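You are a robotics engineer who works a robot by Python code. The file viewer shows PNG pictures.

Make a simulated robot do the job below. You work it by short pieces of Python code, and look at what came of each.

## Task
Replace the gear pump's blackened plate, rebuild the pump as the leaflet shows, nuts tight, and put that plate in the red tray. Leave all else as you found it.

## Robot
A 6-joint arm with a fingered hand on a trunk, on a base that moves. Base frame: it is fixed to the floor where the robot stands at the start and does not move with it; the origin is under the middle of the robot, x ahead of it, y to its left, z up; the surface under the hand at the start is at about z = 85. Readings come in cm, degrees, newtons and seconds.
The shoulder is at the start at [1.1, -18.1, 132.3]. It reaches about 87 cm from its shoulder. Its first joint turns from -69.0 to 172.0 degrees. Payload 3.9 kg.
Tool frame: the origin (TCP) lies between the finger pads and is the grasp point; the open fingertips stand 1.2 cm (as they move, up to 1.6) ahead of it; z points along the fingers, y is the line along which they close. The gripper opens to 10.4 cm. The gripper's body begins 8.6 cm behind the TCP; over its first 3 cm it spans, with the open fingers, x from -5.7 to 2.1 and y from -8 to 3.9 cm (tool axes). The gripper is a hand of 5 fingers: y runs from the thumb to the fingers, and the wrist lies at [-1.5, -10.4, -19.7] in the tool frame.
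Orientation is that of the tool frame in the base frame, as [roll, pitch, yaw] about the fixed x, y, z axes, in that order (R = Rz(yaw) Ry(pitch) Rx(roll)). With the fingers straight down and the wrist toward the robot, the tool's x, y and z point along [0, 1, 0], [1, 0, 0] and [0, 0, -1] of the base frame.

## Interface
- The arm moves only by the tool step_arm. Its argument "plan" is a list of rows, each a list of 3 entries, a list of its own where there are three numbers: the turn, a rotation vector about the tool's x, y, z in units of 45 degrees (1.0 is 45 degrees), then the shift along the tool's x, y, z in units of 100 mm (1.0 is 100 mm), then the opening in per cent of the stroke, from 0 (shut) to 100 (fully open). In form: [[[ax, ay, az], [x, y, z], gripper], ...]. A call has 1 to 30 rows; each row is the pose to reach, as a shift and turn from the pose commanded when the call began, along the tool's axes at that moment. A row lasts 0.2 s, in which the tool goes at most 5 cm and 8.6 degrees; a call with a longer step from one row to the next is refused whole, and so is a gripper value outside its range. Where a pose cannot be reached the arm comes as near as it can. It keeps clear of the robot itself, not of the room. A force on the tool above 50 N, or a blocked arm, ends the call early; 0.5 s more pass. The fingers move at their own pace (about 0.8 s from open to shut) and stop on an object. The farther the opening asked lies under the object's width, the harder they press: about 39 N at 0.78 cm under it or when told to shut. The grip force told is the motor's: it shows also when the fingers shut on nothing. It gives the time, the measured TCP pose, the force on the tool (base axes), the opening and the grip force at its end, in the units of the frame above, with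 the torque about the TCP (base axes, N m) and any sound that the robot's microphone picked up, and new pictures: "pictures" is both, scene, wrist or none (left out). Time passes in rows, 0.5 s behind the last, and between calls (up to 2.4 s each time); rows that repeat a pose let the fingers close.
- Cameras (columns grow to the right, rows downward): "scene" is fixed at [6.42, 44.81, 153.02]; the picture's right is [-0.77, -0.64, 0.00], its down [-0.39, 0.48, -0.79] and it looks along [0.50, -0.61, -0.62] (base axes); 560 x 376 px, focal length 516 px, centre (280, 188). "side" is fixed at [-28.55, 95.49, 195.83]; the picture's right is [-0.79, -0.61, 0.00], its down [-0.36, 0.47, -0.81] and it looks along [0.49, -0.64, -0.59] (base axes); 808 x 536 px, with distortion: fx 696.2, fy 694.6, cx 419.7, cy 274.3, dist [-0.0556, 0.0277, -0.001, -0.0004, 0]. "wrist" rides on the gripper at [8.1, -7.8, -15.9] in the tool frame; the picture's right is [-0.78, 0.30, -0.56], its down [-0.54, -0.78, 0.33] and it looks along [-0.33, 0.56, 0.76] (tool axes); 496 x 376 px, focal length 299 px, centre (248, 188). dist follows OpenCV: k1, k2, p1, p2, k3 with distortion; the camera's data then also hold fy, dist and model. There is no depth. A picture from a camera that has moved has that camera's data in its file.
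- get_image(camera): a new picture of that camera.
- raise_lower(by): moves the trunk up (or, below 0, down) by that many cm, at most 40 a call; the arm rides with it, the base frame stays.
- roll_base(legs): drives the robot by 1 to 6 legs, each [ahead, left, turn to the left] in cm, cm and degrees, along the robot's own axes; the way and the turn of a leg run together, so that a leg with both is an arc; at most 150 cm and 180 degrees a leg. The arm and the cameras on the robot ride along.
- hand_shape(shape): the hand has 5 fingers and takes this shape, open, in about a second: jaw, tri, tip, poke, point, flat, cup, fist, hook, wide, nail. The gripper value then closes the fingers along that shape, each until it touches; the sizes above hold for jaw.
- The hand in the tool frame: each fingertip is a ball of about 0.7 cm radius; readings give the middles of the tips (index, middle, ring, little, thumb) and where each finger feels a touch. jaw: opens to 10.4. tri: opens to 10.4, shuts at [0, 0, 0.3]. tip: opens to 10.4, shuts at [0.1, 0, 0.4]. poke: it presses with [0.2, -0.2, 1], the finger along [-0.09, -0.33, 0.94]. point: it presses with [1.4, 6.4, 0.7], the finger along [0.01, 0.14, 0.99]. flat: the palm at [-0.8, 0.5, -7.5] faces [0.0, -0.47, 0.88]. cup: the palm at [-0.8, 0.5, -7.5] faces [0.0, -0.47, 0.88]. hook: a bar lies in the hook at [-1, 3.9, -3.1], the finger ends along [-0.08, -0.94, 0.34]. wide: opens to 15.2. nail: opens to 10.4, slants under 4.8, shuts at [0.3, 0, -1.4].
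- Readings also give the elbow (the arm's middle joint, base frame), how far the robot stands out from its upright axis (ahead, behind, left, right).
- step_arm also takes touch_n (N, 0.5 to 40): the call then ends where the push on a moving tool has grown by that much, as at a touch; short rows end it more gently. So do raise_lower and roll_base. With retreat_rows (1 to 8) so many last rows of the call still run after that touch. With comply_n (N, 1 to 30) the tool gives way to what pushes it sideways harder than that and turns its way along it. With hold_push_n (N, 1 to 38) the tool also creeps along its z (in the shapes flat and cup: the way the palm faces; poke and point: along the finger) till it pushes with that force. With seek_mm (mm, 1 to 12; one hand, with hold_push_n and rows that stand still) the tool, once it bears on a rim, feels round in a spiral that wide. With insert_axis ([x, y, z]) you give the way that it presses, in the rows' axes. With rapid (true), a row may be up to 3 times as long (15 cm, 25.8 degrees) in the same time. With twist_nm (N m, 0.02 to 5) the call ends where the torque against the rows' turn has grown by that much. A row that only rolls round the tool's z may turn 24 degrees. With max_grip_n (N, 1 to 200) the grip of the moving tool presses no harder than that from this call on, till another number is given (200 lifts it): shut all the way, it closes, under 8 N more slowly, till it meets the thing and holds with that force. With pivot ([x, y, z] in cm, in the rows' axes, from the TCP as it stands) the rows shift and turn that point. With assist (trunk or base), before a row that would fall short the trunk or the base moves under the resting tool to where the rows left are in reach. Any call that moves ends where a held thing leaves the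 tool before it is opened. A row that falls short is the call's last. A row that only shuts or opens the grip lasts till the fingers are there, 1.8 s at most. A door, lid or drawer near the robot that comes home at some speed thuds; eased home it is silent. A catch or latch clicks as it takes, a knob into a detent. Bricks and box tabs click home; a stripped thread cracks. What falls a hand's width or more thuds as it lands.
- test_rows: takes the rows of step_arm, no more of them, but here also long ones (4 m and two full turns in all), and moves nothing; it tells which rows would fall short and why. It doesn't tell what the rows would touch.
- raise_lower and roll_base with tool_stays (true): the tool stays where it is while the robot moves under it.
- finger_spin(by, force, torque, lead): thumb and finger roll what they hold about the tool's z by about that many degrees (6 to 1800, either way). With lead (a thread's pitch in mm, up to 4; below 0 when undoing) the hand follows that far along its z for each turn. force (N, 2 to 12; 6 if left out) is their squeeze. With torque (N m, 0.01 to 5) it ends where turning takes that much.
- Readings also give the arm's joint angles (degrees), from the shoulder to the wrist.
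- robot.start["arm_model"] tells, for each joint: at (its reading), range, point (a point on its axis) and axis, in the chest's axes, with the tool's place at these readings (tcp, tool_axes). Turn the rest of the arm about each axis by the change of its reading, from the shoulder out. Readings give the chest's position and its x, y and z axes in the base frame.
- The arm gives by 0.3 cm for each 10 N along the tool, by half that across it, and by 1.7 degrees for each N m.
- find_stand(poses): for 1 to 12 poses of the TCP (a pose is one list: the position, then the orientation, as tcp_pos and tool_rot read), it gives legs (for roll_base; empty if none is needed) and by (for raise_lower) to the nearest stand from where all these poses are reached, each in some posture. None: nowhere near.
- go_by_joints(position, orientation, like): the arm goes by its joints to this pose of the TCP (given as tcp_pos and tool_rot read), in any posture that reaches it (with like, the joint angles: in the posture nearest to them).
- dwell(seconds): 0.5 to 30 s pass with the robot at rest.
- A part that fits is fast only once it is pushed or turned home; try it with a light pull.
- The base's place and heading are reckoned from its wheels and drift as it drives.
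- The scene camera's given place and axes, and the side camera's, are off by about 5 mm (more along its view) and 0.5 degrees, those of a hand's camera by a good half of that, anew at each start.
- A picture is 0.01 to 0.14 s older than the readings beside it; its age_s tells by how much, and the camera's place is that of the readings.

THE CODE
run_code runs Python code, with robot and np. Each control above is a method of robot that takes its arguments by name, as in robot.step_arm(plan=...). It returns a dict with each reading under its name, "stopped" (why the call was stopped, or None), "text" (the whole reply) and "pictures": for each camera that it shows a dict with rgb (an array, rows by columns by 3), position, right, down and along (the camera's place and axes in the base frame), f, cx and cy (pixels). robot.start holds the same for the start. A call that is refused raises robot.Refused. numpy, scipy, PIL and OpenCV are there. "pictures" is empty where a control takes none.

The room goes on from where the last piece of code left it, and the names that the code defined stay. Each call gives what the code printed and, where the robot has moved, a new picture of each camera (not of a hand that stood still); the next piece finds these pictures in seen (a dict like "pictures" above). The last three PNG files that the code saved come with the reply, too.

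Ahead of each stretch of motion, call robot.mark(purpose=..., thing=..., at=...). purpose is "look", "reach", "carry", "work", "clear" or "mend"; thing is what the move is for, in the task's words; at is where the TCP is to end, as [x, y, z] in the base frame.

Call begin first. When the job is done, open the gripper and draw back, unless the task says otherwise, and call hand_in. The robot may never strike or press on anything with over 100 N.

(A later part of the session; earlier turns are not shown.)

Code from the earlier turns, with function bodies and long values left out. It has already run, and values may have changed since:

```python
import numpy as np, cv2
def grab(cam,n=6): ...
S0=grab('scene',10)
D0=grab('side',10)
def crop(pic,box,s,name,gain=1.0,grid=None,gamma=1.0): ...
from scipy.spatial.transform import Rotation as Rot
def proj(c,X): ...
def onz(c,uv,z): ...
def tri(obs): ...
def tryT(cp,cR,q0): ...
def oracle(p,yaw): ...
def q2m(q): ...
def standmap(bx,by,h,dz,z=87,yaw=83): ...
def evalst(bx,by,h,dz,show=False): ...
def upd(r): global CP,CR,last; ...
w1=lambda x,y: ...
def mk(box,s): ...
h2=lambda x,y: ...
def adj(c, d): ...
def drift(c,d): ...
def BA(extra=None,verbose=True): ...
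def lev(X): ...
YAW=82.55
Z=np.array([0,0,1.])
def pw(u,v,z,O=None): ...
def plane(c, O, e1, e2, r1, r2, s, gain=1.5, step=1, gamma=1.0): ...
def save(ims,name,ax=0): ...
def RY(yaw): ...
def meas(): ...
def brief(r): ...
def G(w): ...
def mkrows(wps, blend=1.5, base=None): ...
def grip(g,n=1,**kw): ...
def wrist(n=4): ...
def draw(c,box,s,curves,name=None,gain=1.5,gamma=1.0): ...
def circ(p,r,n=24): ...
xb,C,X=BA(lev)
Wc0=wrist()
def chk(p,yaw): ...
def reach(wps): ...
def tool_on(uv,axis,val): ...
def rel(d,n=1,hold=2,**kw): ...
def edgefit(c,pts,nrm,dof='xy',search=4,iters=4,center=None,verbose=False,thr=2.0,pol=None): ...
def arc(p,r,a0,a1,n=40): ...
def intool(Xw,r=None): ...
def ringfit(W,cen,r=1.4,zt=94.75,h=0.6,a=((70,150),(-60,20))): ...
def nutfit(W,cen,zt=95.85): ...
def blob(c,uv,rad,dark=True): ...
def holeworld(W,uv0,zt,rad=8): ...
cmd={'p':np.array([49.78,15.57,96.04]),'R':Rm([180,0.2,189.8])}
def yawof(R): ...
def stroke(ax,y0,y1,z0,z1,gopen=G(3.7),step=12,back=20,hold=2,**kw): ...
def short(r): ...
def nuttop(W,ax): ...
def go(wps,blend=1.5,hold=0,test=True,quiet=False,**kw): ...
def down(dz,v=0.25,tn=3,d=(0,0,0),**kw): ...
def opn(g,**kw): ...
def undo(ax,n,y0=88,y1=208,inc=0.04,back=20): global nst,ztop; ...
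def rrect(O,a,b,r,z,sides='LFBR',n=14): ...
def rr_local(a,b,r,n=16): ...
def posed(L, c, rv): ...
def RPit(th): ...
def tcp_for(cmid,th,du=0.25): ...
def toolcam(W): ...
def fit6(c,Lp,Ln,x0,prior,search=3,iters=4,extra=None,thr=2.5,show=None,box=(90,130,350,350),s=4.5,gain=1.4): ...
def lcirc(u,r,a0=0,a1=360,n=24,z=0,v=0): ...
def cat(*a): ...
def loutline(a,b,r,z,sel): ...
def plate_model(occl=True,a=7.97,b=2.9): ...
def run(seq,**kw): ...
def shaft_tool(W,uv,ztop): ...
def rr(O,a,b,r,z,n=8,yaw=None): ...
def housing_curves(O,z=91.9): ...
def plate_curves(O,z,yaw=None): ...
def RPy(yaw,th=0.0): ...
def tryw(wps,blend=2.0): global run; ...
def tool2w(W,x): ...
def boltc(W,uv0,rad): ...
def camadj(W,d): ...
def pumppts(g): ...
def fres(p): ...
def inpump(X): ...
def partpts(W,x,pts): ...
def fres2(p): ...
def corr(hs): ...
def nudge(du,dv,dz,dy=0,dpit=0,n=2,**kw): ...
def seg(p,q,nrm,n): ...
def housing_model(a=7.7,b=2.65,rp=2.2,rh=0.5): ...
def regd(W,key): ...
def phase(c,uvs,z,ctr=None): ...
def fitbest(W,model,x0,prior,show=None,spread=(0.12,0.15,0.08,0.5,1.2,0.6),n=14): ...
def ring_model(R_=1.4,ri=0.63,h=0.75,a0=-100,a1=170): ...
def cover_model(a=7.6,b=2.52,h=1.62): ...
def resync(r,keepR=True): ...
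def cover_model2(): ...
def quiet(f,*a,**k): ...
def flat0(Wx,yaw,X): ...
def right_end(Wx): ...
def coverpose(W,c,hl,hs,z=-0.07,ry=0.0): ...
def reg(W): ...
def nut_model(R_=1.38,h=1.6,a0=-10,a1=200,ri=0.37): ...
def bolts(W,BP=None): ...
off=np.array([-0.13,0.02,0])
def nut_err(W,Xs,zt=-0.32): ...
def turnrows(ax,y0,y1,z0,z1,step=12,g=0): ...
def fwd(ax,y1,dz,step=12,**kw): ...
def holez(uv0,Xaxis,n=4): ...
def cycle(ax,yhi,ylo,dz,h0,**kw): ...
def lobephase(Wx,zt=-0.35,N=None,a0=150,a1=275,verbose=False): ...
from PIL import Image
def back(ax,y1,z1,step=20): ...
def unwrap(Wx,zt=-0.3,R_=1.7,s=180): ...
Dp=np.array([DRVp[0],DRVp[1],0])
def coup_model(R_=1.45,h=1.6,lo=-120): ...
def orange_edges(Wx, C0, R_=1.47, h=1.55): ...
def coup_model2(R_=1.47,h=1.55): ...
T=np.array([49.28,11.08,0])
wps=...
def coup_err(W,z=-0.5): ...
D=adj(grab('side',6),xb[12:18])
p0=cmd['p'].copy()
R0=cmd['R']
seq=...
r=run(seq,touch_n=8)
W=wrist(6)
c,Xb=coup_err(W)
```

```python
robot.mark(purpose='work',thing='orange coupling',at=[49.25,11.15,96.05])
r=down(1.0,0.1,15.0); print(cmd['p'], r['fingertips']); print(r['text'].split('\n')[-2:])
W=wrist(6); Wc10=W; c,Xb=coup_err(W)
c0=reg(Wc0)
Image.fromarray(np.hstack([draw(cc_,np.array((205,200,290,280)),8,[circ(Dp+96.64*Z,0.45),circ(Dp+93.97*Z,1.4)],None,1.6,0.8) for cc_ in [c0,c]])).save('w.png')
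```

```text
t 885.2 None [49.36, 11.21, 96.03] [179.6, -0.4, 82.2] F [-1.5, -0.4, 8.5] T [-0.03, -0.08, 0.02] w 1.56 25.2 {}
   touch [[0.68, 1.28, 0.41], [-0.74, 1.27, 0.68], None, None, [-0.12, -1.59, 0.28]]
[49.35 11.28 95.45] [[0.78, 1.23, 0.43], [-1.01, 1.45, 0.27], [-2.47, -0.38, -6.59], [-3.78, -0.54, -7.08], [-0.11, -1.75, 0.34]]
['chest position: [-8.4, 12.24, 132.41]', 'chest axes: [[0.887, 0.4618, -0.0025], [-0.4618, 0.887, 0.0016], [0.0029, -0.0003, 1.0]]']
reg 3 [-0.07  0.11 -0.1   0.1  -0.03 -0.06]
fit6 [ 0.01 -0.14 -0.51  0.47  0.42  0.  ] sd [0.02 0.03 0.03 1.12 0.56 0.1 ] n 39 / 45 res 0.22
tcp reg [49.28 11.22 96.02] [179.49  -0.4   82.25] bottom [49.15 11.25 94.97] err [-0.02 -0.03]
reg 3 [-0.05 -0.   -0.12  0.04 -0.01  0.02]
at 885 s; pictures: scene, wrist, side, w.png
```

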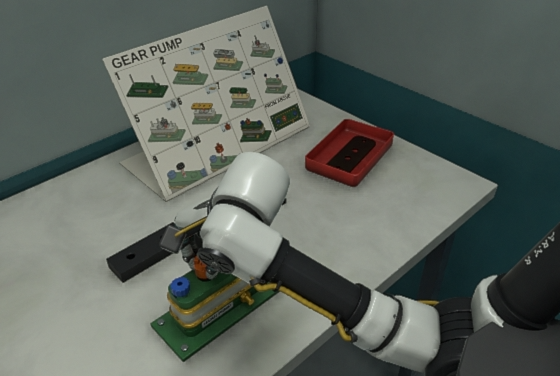

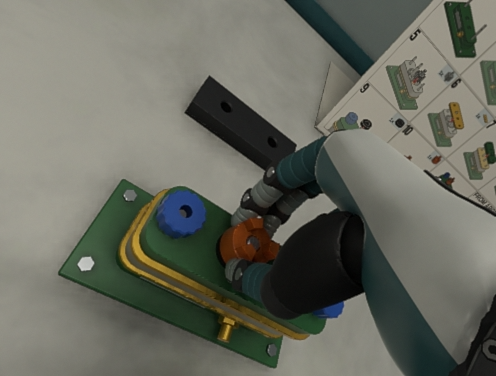

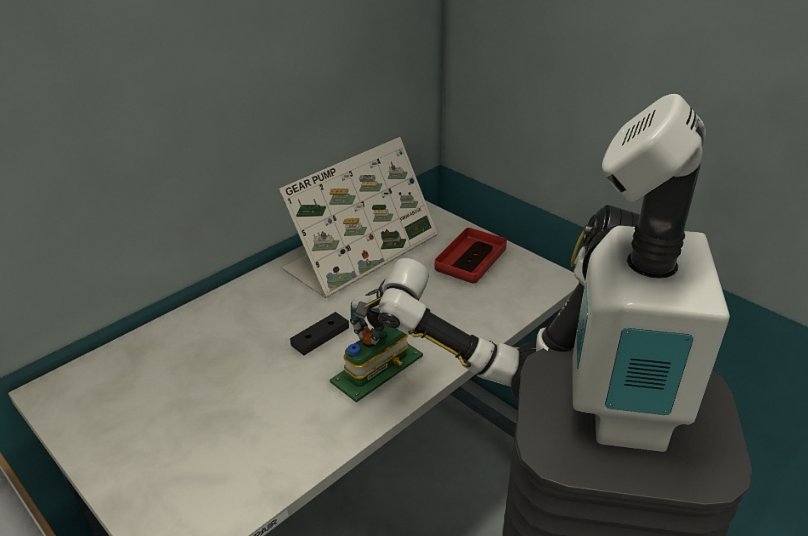

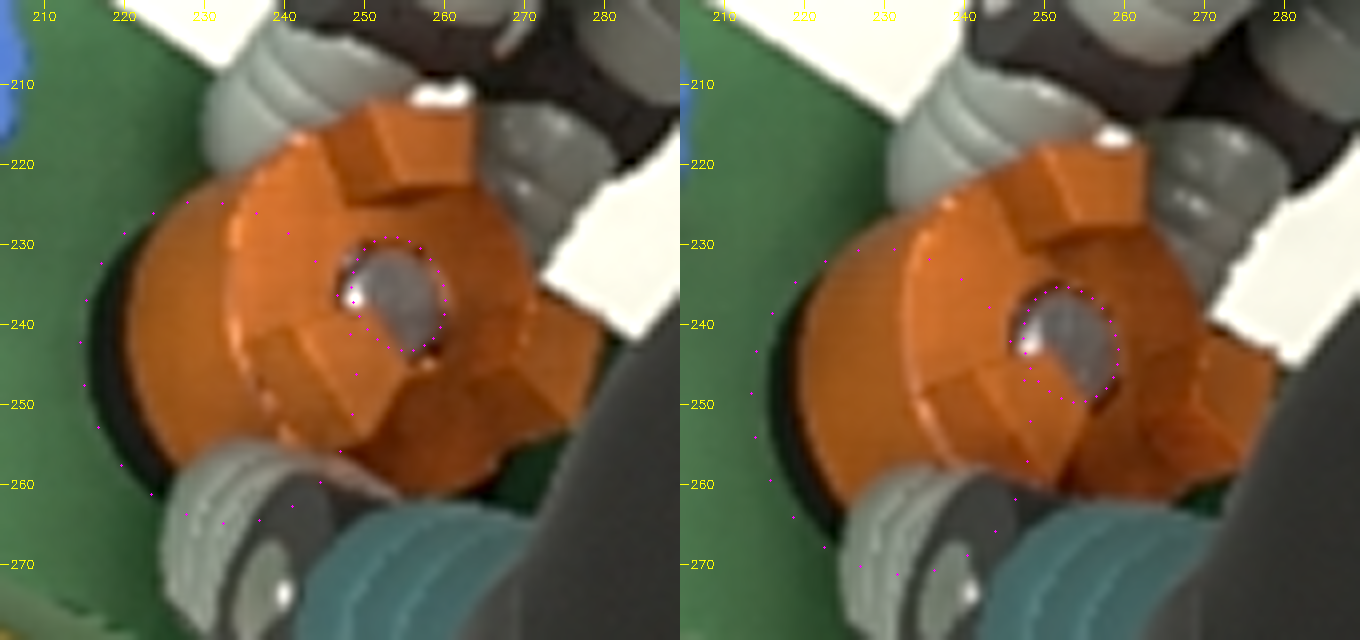

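```python
p0=cmd['p'].copy(); R0=cmd['R']
r=run([(p0-0.12*Z,R0,0),(p0-0.24*Z,R0,0),(p0-0.36*Z,R0,0),(p0-0.36*Z,R0,0),(p0-0.36*Z,R0,0)],touch_n=14); short(r); print(cmd['p'],r.get('touch'),r['text'].split('\n')[-1])
W=wrist(4); Wc11=W; c,Xb=coup_err(W)
p1=cmd['p'].copy()
zs_=[95.5,95.8,96.0,96.12,96.24,96.24,96.24]
r=run([(np.r_[p1[:2],z],R0,0) for z in zs_]); short(r); print(cmd['p'],r.get('touch'),r['text'].split('\n')[-1])
W=wrist(4); Wc12=W; c2,Xb=coup_err(W)
Image.fromarray(np.hstack([draw(cc_,np.array((205,200,290,280)),8,[circ(Dp+96.64*Z,0.45),circ(Dp+93.97*Z,1.4)],None,1.6,0.8) for cc_ in [c,c2]])).save('w.png')
```

```text
t 886.4 None [49.31, 11.09, 95.94] [179.4, -0.5, 82.3] F [-1.6, 0.23, 13.51] T [-0.02, -0.02, 0.0] w 1.56 24.7 {}
[49.35 11.28 95.09] [[0.83, 1.13, 0.33], [-0.89, 1.16, 0.53], None, None, [-0.12, -1.63, 0.33]] chest axes: [[0.887, 0.4619, -0.0021], [-0.4619, 0.887, 0.0011], [0.0024, 0.0001, 1.0]]
reg 3 [ 0.03 -0.11 -0.14  0.03 -0.04  0.01]
fit6 [-0.02 -0.08 -0.51  0.13 -0.29  0.  ] sd [0.02 0.03 0.03 1.04 0.52 0.1 ] n 39 / 45 res 0.25
tcp reg [49.25 11.19 95.92] [179.33  -0.7   82.29] bottom [49.18 11.2  94.88] err [-0.04  0.03]
t 887.9 None [49.45, 11.16, 96.4] [180.0, -0.3, 82.3] F [-1.05, -0.61, -1.0] T [0.0, 0.04, 0.04] w 1.53 24.5 {}
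[49.35 11.28 96.24] [[0.84, 1.2, 0.45], [-0.8, 1.26, 0.56], None, None, [-0.09, -1.46, 0.19]] chest axes: [[0.8869, 0.4619, -0.0036], [-0.4619, 0.887, 0.002], [0.0042, -0.0001, 1.0]]
reg 3 [-0.01 -0.01 -0.07  0.03 -0.02  0.08]
fit6 [-0.02 -0.08 -0.51 -0.33 -1.12 -0.  ] sd [0.02 0.02 0.03 1.09 0.6  0.1 ] n 40 / 45 res 0.13
tcp reg [49.27 11.22 96.34] [179.91  -0.45  82.26] bottom [49.19 11.22 95.3 ] err [-0.05 -0.  ]
at 888 s; pictures: scene, wrist, side, w.png
```

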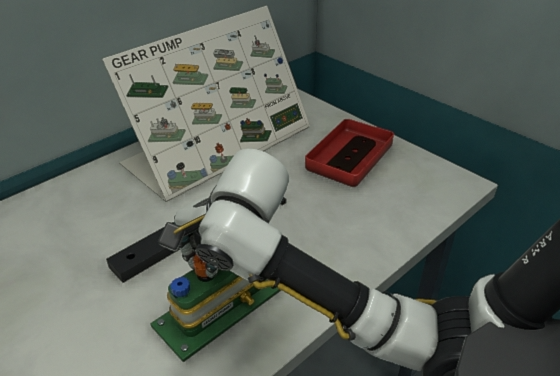

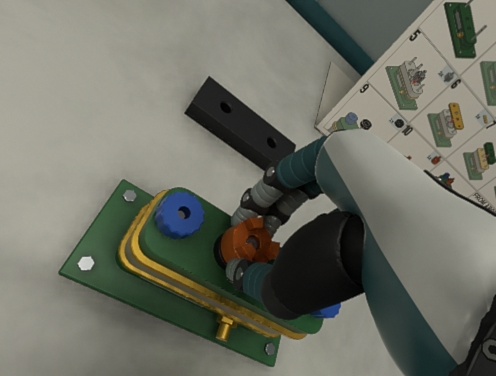

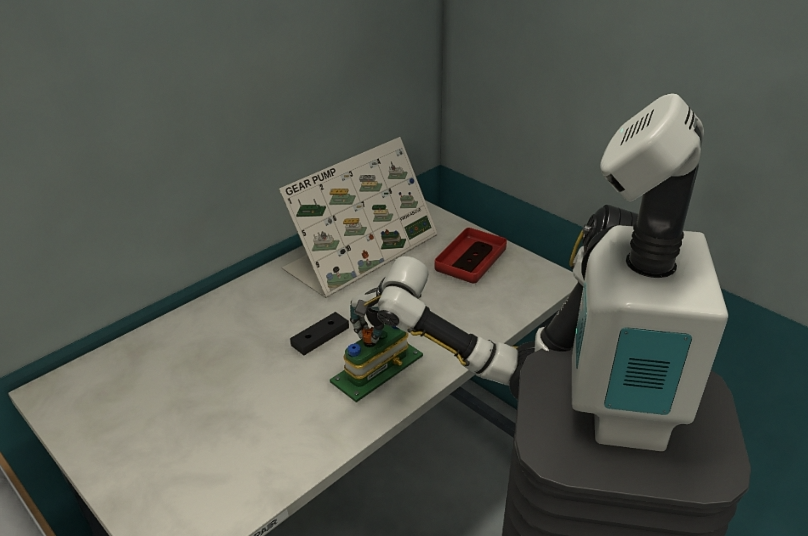

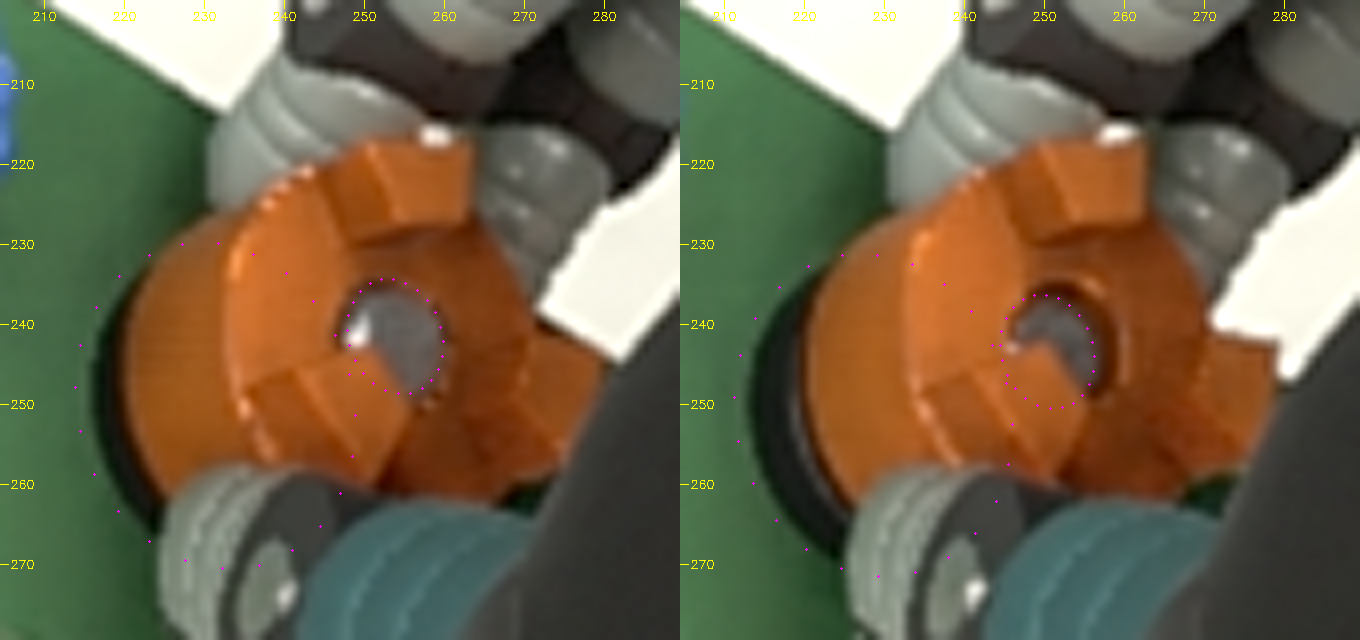

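```python
S=grab('scene',10)
crop(S,(100,5,310,205),5,'s.png',1.3,None,0.9)
# find stored wrist pictures that see the leaflet's lower row largest
cand=[]
P10=onz(S0,(228,155),92) 
for k,v in list(globals().items()):
    if isinstance(v,dict) and 'f32' in v and v['f32'].shape[1]==496 and 'position' in v:
        cand.append(k)
print(len(cand))
try:
    X10,_=tri([(adj(S,xb[6:12]),(228,155)),(adj(grab('side',2),xb[12:18]),(370,256))]); print(X10,_)
except Exception as e: print(e)
out=[]
for k in cand:
    v=globals()[k]; uv=proj(v,np.array([X10]))[0]; d=np.dot(X10-np.array(v['position']),v['along'])
    if d>0 and 25<uv[0]<470 and 25<uv[1]<350 and (uv[1]<0.85*(uv[0]-330)+110-25 or uv[1]<115 or uv[0]<230): out.append((round(d,1),k,np.round(uv)))
print(sorted(out,key=lambda t:t[0])[:12])
```

```text
139
[ 78.97 -23.79  84.95] [[-0.2, -2.4], [0.2, 2.0]]
[(np.float64(38.6), 'Wk4', array([353.,  77.])), (np.float64(38.7), 'Wk3', array([352.,  77.])), (np.float64(38.8), 'Wk6', array([350.,  79.])), (np.float64(38.8), 'Wk7', array([350.,  79.])), (np.float64(39.5), 'Wu1', array([346.,  83.])), (np.float64(39.9), 'Wr5', array([353.,  87.])), (np.float64(40.0), 'Wr4', array([352.,  90.])), (np.float64(40.4), 'Wk5', array([339.,  87.])), (np.float64(40.6), 'W17', array([334.,  91.])), (np.float64(41.0), 'Wu0', array([333.,  91.])), (np.float64(41.1), 'W16', array([332.,  93.])), (np.float64(41.6), 'Wr3', array([337., 100.]))]
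at 888 s; pictures: s.png
```

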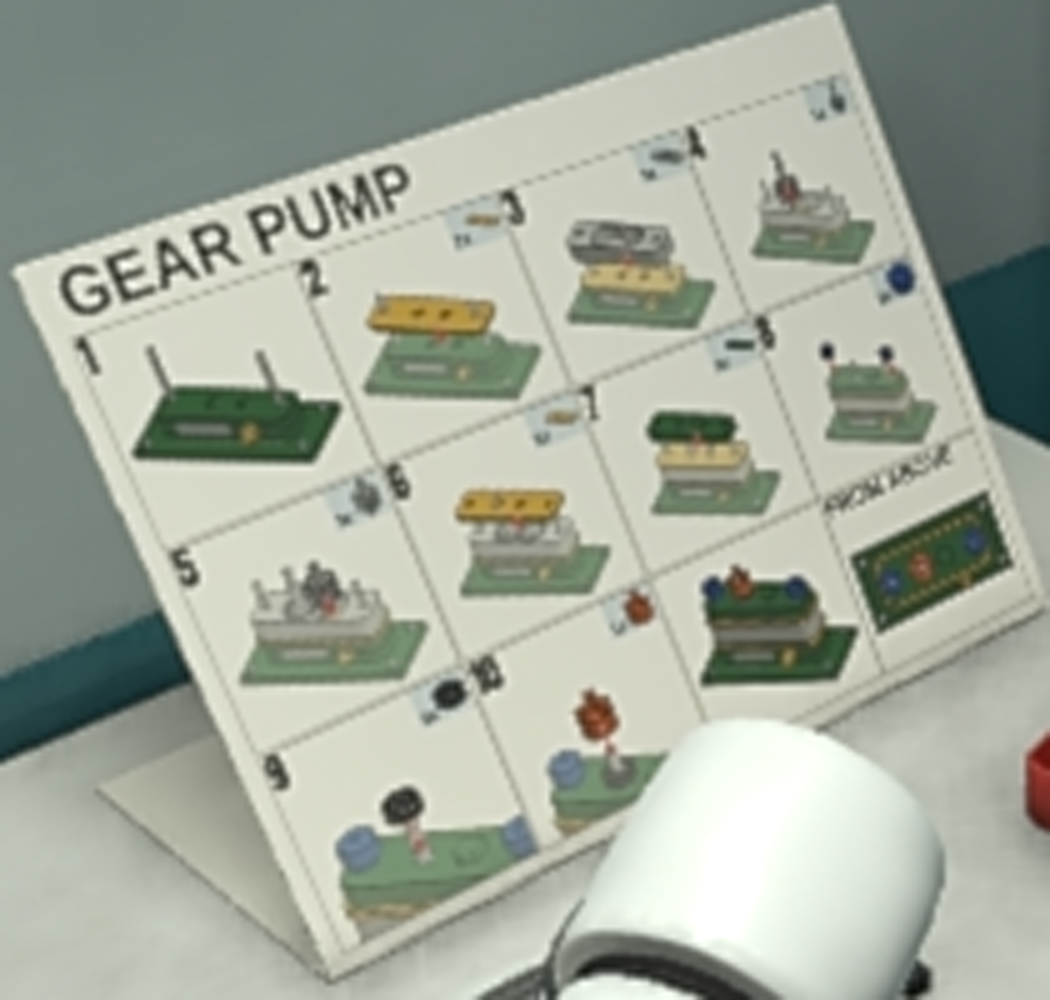

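```python
p1=np.array([49.33,11.26,0]); R0=cmd['R']
zs_=[96.0,95.75,95.5,95.25,95.0,94.75,94.5,94.3,94.2,94.2,94.2]
r=run([(p1+z*Z,R0,0) for z in zs_],touch_n=29); short(r); print(cmd['p'],r['fingertips'],r.get('touch'),r['text'].split('\n')[-1])
W=wrist(6); Wc13=W; c2,Xb=coup_err(W)
Image.fromarray(np.hstack([draw(cc_,np.array((205,200,290,280)),8,[circ(Dp+96.64*Z,0.45),circ(Dp+93.97*Z,1.4)],None,1.6,0.8) for cc_ in [c0,c2]])).save('w.png')
```

```text
t 890.3 None [49.35, 11.25, 95.62] [178.9, -0.6, 82.2] F [-1.64, 0.88, 23.55] T [-0.05, -0.02, 0.01] w 1.7 25.0 {}
[49.33 11.26 94.2 ] [[0.81, 1.21, 0.27], [-1.0, 1.23, 0.06], [-2.47, -0.38, -6.59], [-3.78, -0.54, -7.08], [-0.05, -1.78, 0.23]] [[0.65, 1.11, 0.3], [-0.89, 1.12, 0.3], None, None, [-0.1, -1.59, 0.25]] chest axes: [[0.887, 0.4618, -0.0012], [-0.4618, 0.887, 0.0004], [0.0012, 0.0002, 1.0]]
reg 3 [ 0.09  0.15 -0.15  0.11 -0.06 -0.02]
fit6 [ 0.06 -0.32 -1.02  0.08  0.03 -0.  ] sd [0.02 0.03 0.03 1.08 0.49 0.1 ] n 35 / 45 res 0.11
tcp reg [49.33 11.22 95.66] [178.73  -0.66  82.26] bottom [49.03 11.33 95.12] err [ 0.1  -0.11]
at 890 s; pictures: scene, wrist, side, w.png
```

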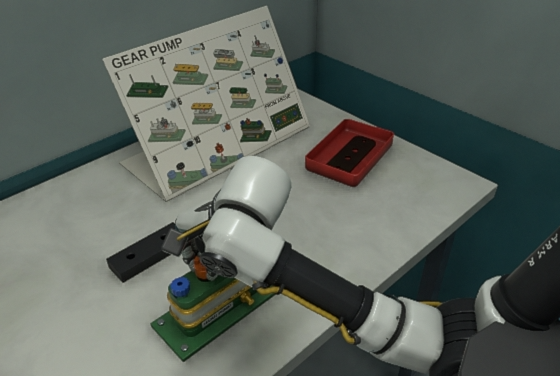

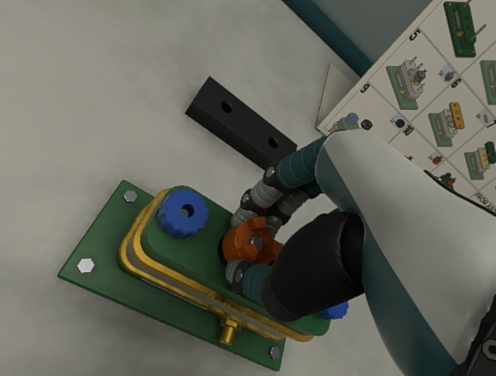

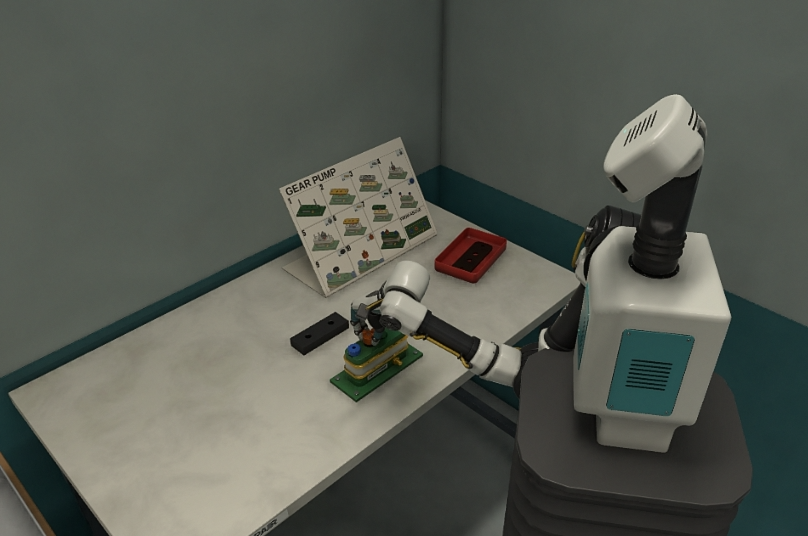

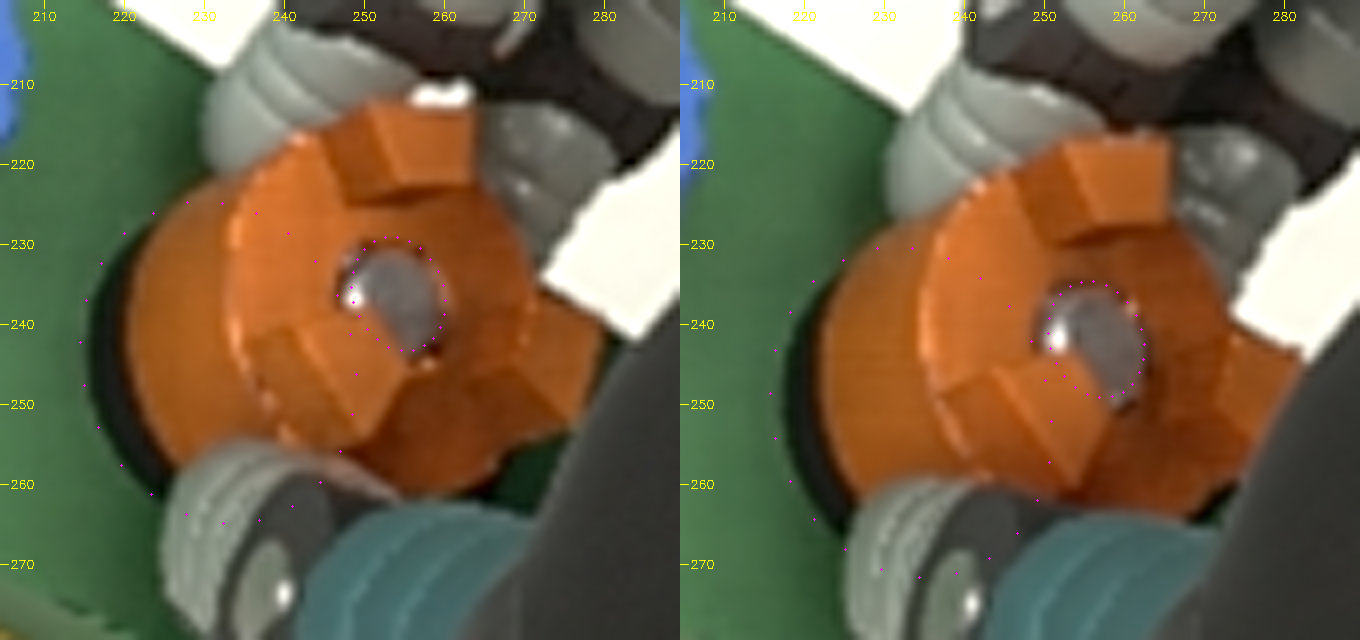

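```python
keep=(cmd['p'].copy(),cmd['R'].copy())
for tgt in [(44,3,110),(45,5,108),(46,6,110),(47,8,110),(42,0,110),(44,8,112)]:
    wps=[(np.array([49.33,11.26,101.0]),None,G(6),2.0),(np.array(tgt,float),None,100,3.0)]
    print(tgt,tryw(wps,1.5))
print(cmd['p'])
```

```text
(44, 3, 110) would fall short: row 9, 10 (row 9: joint 5 at its end (1 is at the shoulder); short by 2.5 cm and 0.0 degrees; another posture of the arm reaches the last pose; with ass
(45, 5, 108) would fall short: row 9 (row 9: joint 5 at its end (1 is at the shoulder); short by 0.5 cm and 0.0 degrees; another posture of the arm reaches the last pose; with assist 
(46, 6, 110) would fall short: row 8, 9 (row 8: joint 5 at its end (1 is at the shoulder); short by 0.7 cm and 0.0 degrees; another posture of the arm reaches the last pose; with assi
(47, 8, 110) would fall short: row 9 (row 9: joint 5 at its end (1 is at the shoulder); short by 0.5 cm and 0.0 degrees; another posture of the arm reaches the last pose; with assist 
(42, 0, 110) would fall short: row 9, 10, 11 (row 9: joint 5 at its end (1 is at the shoulder); short by 2.0 cm and 0.0 degrees; another posture of the arm reaches the last pose; with
(44, 8, 112) would fall short: row 9, 10 (row 9: joint 5 at its end (1 is at the shoulder); short by 2.3 cm and 0.0 degrees; another posture of the arm reaches the last pose; with ass
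[49.33 11.26 94.2 ]
at 890 s; pictures: scene, wrist, side
```

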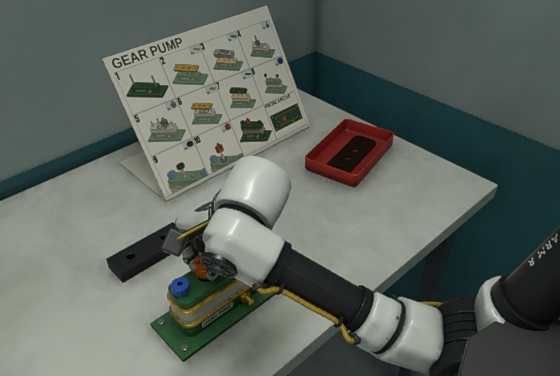

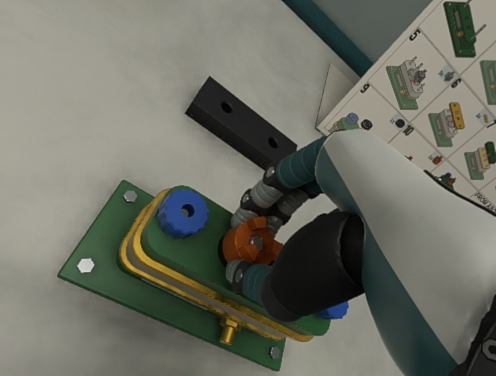

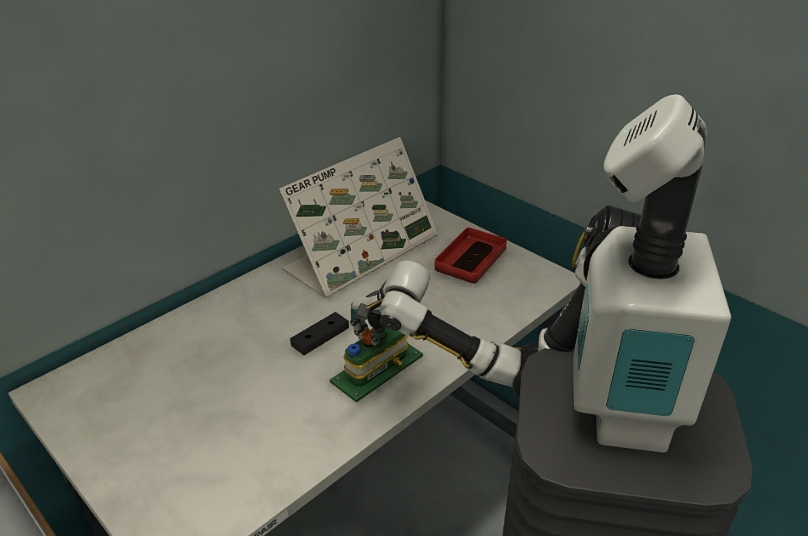

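```python
for tgt,a in [((47,7,110),-15),((47,7,110),-25),((46,4,111),-20),((48,6,112),-20),((45,2,110),-15),((49,9,112),-20)]:
    Rr=RY(YAW)@Rot.from_euler('x',a,degrees=True).as_matrix()
    wps=[(np.array([49.33,11.26,101.0]),None,G(6),2.0),(np.array(tgt,float),Rr,100,3.0)]
    print(tgt,a,tryw(wps,1.5))
```

```text
(47, 7, 110) -15 ok 9 rows
(47, 7, 110) -25 ok 9 rows
(46, 4, 111) -20 ok 10 rows
(48, 6, 112) -20 ok 9 rows
(45, 2, 110) -15 ok 10 rows
(49, 9, 112) -20 ok 9 rows
at 890 s; pictures: scene, wrist, side
```

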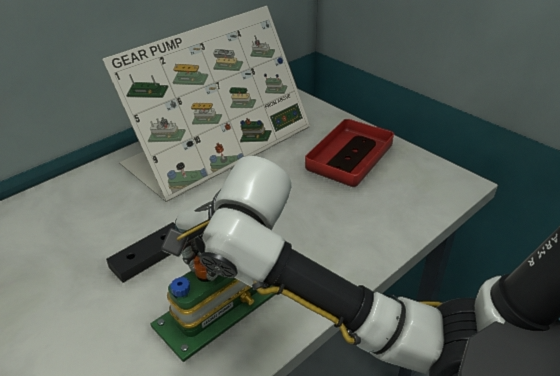

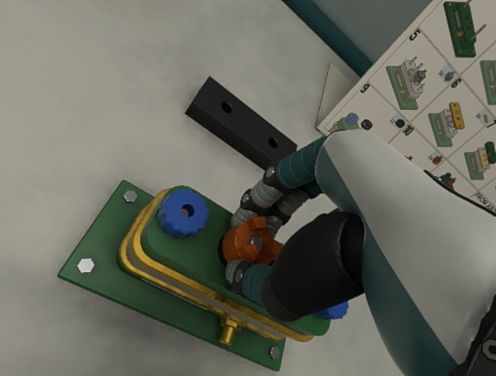

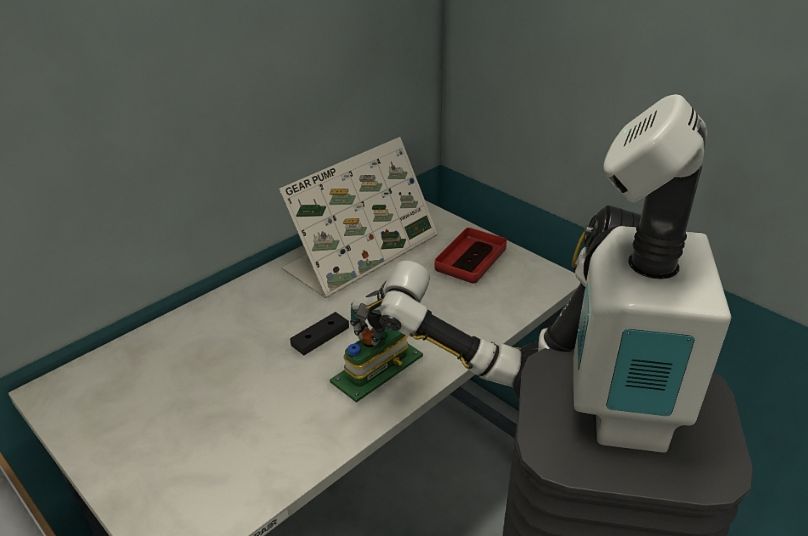

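```python
robot.mark(purpose='clear',thing='orange coupling',at=[46,4,111])
R0=cmd['R']
r=run([(p1+94.8*Z,R0,0),(p1+95.3*Z,R0,0),(p1+95.5*Z,R0,0),(p1+95.5*Z,R0,G(4.8))]); short(r); print(r.get('touch'))
W=wrist(6); Wc14=W; c2=reg(W)
Image.fromarray(np.hstack([draw(cc_,np.array((205,200,290,280)),8,[circ(Dp+96.64*Z,0.45),circ(Dp+93.97*Z,1.4)],None,1.6,0.8) for cc_ in [c0,c2]])).save('w.png')
```

```text
t 892.4 None [49.31, 11.26, 95.47] [-179.9, -0.3, 82.2] F [1.0, 0.1, -1.3] T [0.0, -0.01, 0.0] w 4.85 0.0 {}
None
reg 3 [-0.05 -0.01 -0.09  0.06 -0.03 -0.06]
at 892 s; pictures: scene, wrist, side, w.png
```

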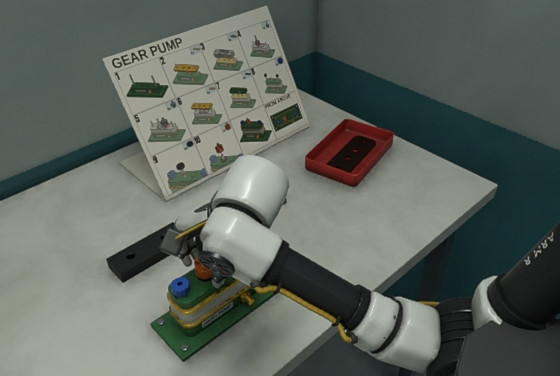

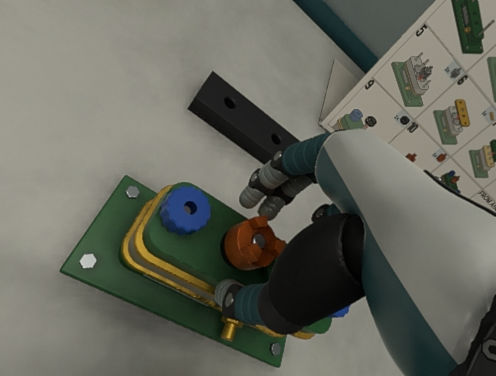

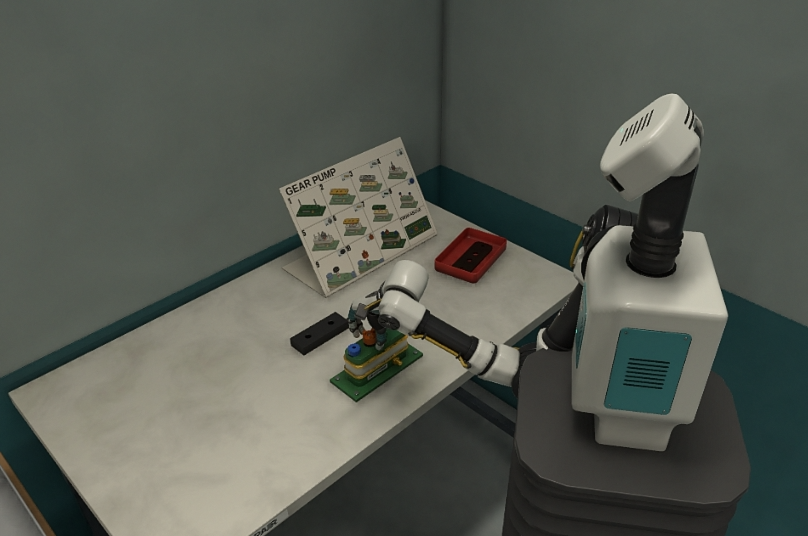

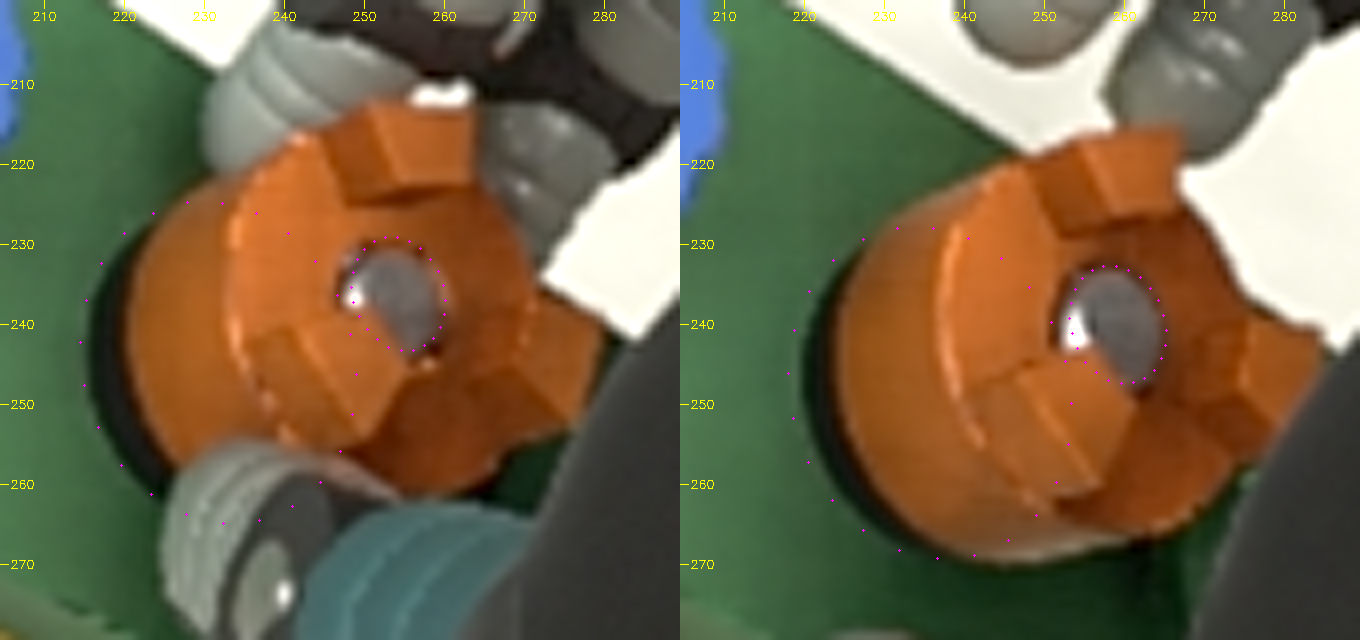

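```python
Rr=RY(YAW)@Rot.from_euler('x',-20,degrees=True).as_matrix()
wps=[(np.array([49.33,11.26,101.0]),None,G(6),2.0),(np.array([46,4,111.0]),Rr,100,3.0)]
r=go(wps,blend=1.5)
Sf=adj(grab('scene',10),xb[6:12]); Df=adj(grab('side',10),xb[12:18]); Wf=wrist(6)
Image.fromarray(np.hstack([crop(x,(140,225,295,370),5,None,1.3,10,0.9) for x in [S0,Sf]])).save('a.png')
Image.fromarray(np.vstack([crop(x,(260,190,530,410),3,None,1.3,20,0.9) for x in [D0,Df]])).save('b.png')
crop(Wf,(0,0,496,376),2,'w.png',1.3)
```

```text
t 895.5 None [46.01, 3.88, 110.83] [160.1, -0.6, 82.0] F [1.4, 0.4, -0.1] T [0.01, 0.01, 0.02] w 10.4 0.2 {}
   meas-cmd [ 0.01 -0.12 -0.17] touch None
at 895 s; pictures: scene, wrist, side, a.png, b.png, w.png
```

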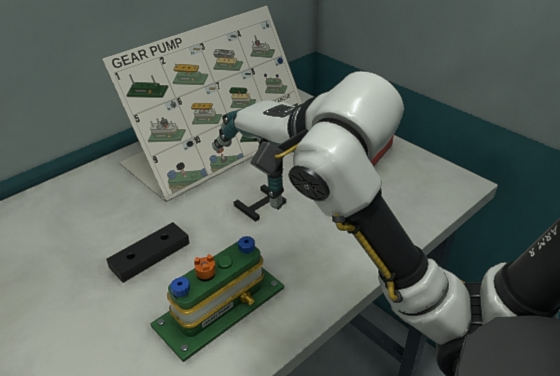

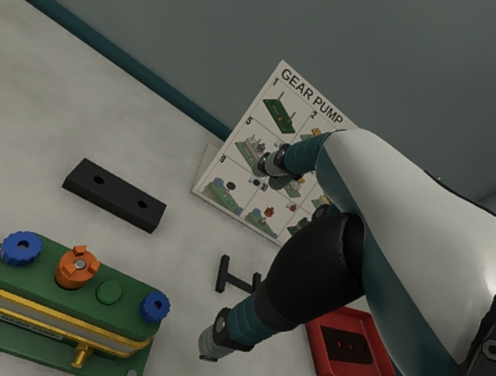

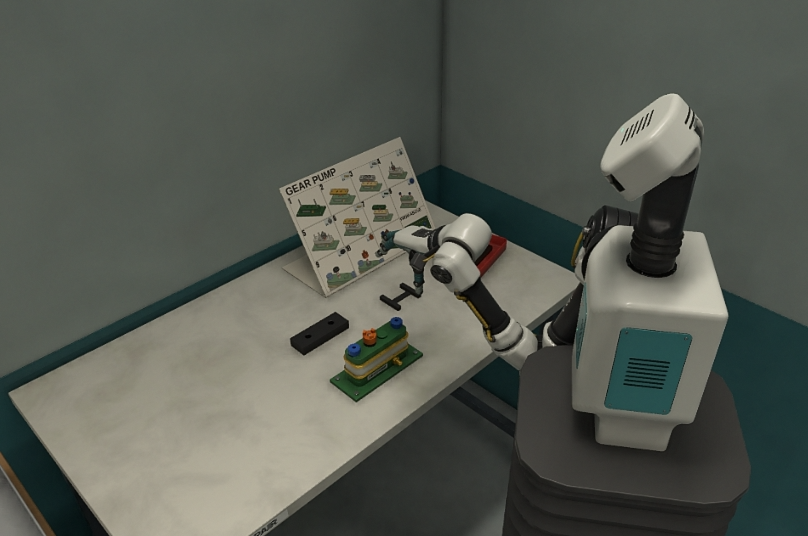

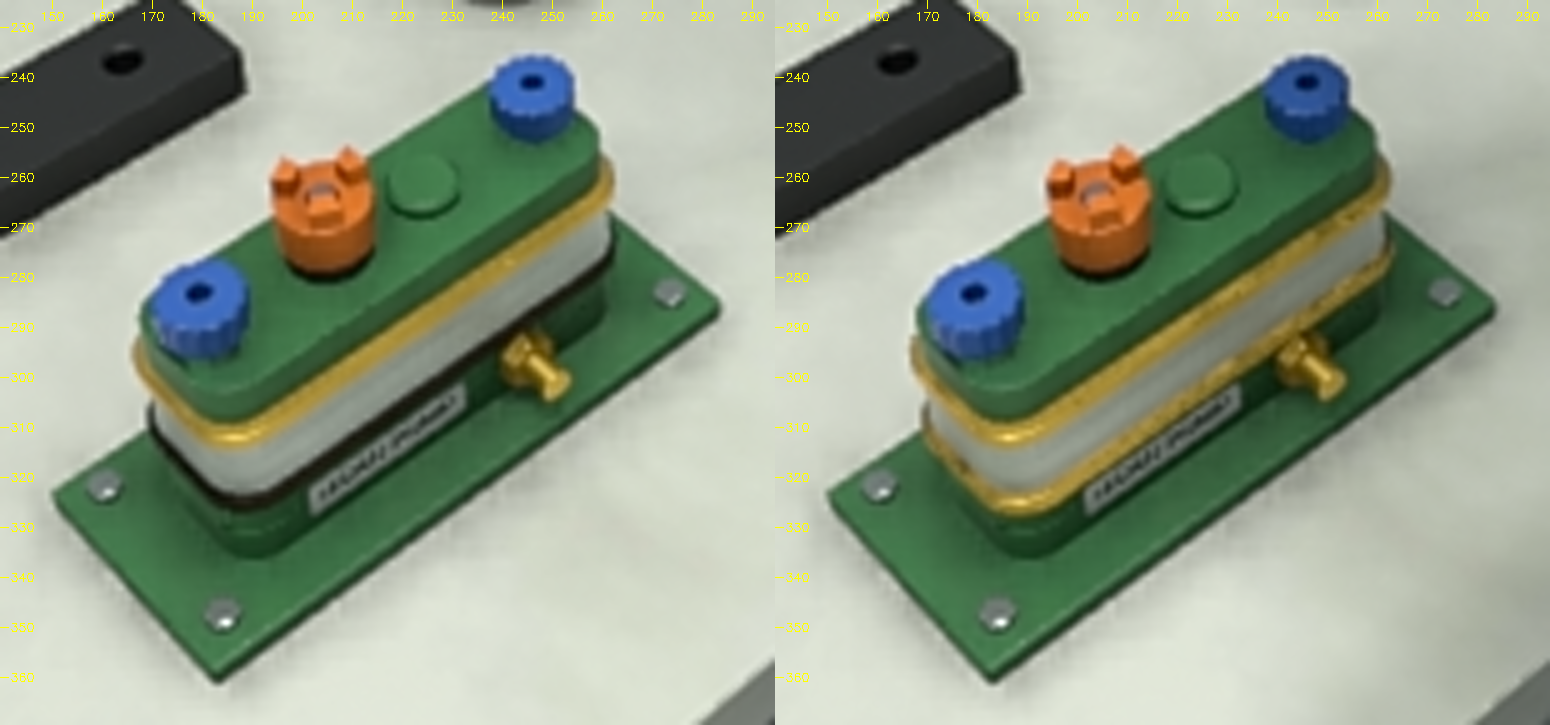

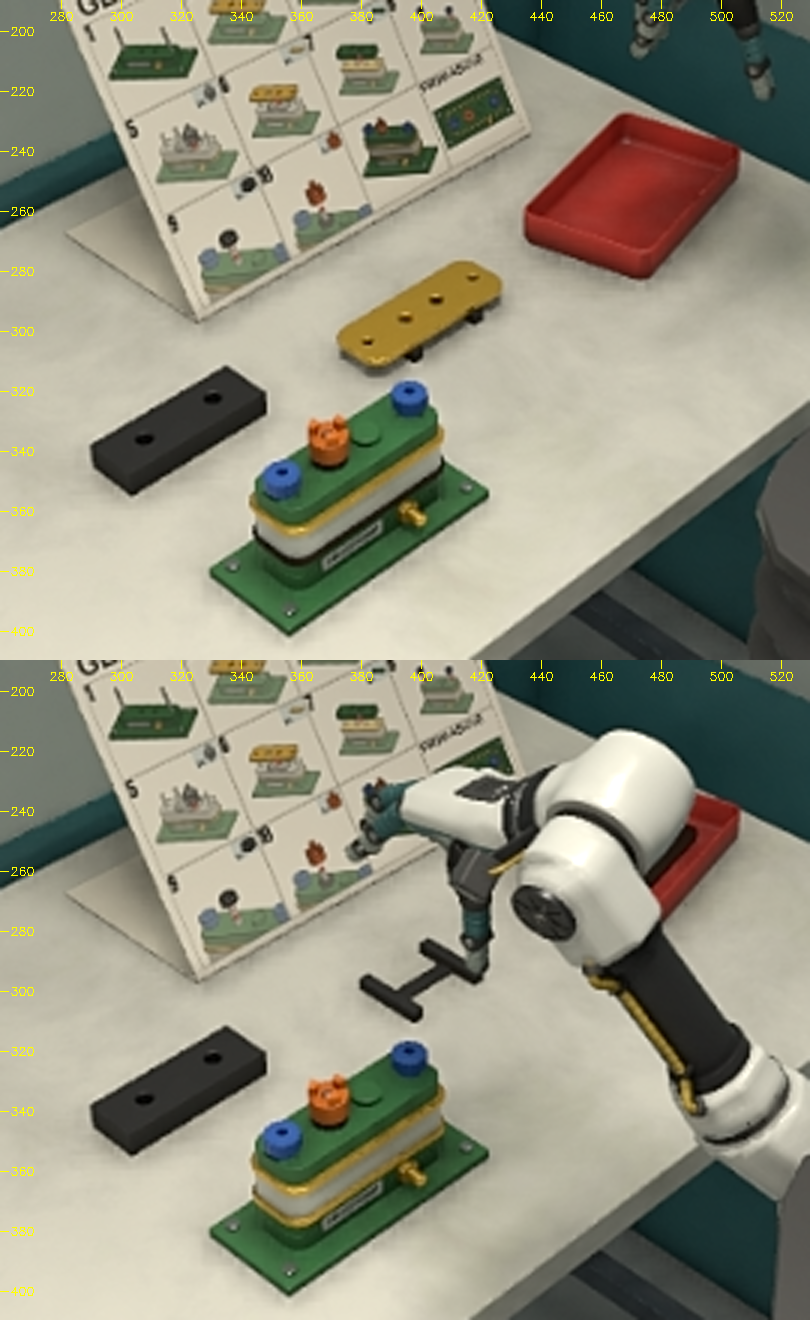

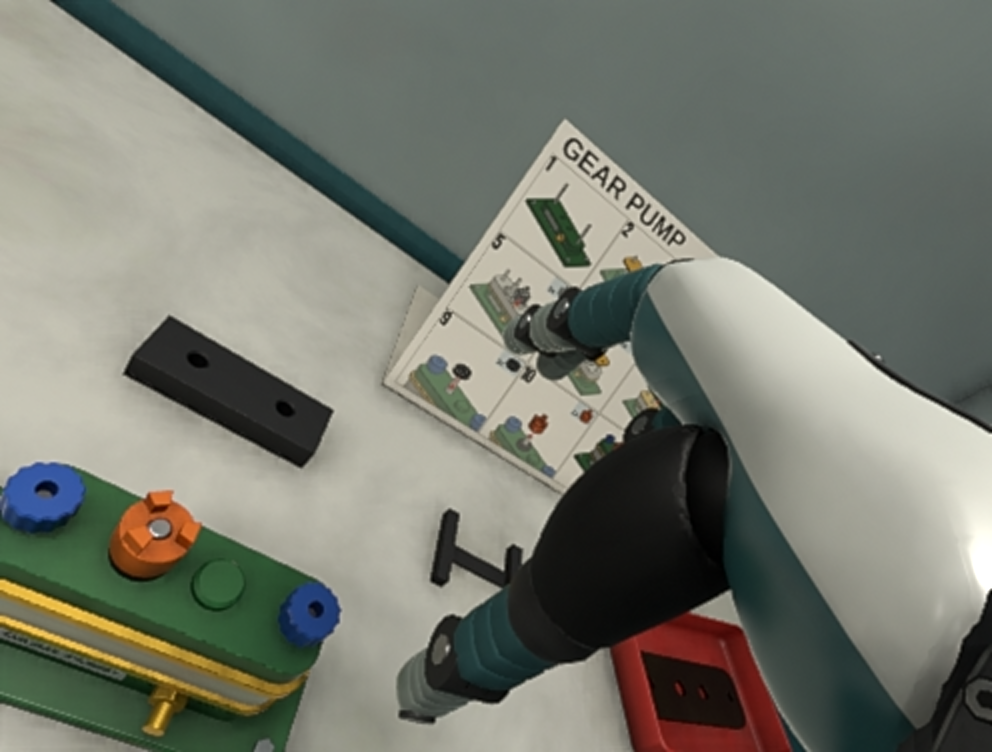

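```python
def hole_c(S_,uv0):
    im=S_['f32'].astype(float); x0,y0=uv0; xs=np.arange(int(x0)-5,int(x0)+7); ys=np.arange(int(y0)-5,int(y0)+6)
    sub=im[np.ix_(ys,xs)][...,2]; XX,YY=np.meshgrid(xs,ys); c_=np.array(uv0,float)
    for it in range(6):
        d=np.hypot(XX-c_[0],(YY-c_[1])*1.4); bg=np.median(sub[(d>3.2)&(d<4.5)])
        w=np.clip(bg-sub-0.15*bg,0,None)*(d<3.4); c_=np.array([(w*XX).sum(),(w*YY).sum()])/w.sum()
    return np.round(c_,2)
for uv in [(179.3,283.1),(245.7,241)]: print(hole_c(S0,uv),hole_c(Sf,uv))
def shift(A,B,box,ch):
    f=lambda S_:(S_['f32'].astype(np.float32)@np.float32(ch))/(S_['f32'].astype(np.float32).mean(-1)+20)
    a,b=f(A),f(B); t=a[box[1]:box[3],box[0]:box[2]]
    M=np.float32([[1,0,box[0]],[0,1,box[1]]])
    _,M=cv2.findTransformECC(t.copy(),b.copy(),M,cv2.MOTION_TRANSLATION,(3,100,1e-6),None,1)
    return np.round(M[:,2]-box[:2],2)
print('nutL',shift(S0,Sf,(166,272,194,300),[-0.5,-0.5,1]),'nutR',shift(S0,Sf,(233,232,258,256),[-0.5,-0.5,1]))
print('coupling',shift(S0,Sf,(191,266,218,284),[1,-0.5,-0.5]),'holder',shift(S0,Sf,(105,218,192,285),[0.33,0.33,0.33]),'base',shift(S0,Sf,(148,315,200,365),[-0.5,1,-0.5]))
print(last['grip_width'], last['ft_force'], last['tcp_pos'])
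```

```text
[179.26 283.12] [179.23 283.22]
[245.92 241.01] [245.94 240.99]
nutL [0.03 0.02] nutR [-0.05  0.38]
coupling [ 0.12 -0.15] holder [0. 0.] base [ 0.   -0.03]
10.4 [1.4, 0.4, -0.1] [46.01, 3.88, 110.83]
at 895 s; pictures: none, as the robot has not moved
```

Request:
hand_in()

```text
Handed in.
```

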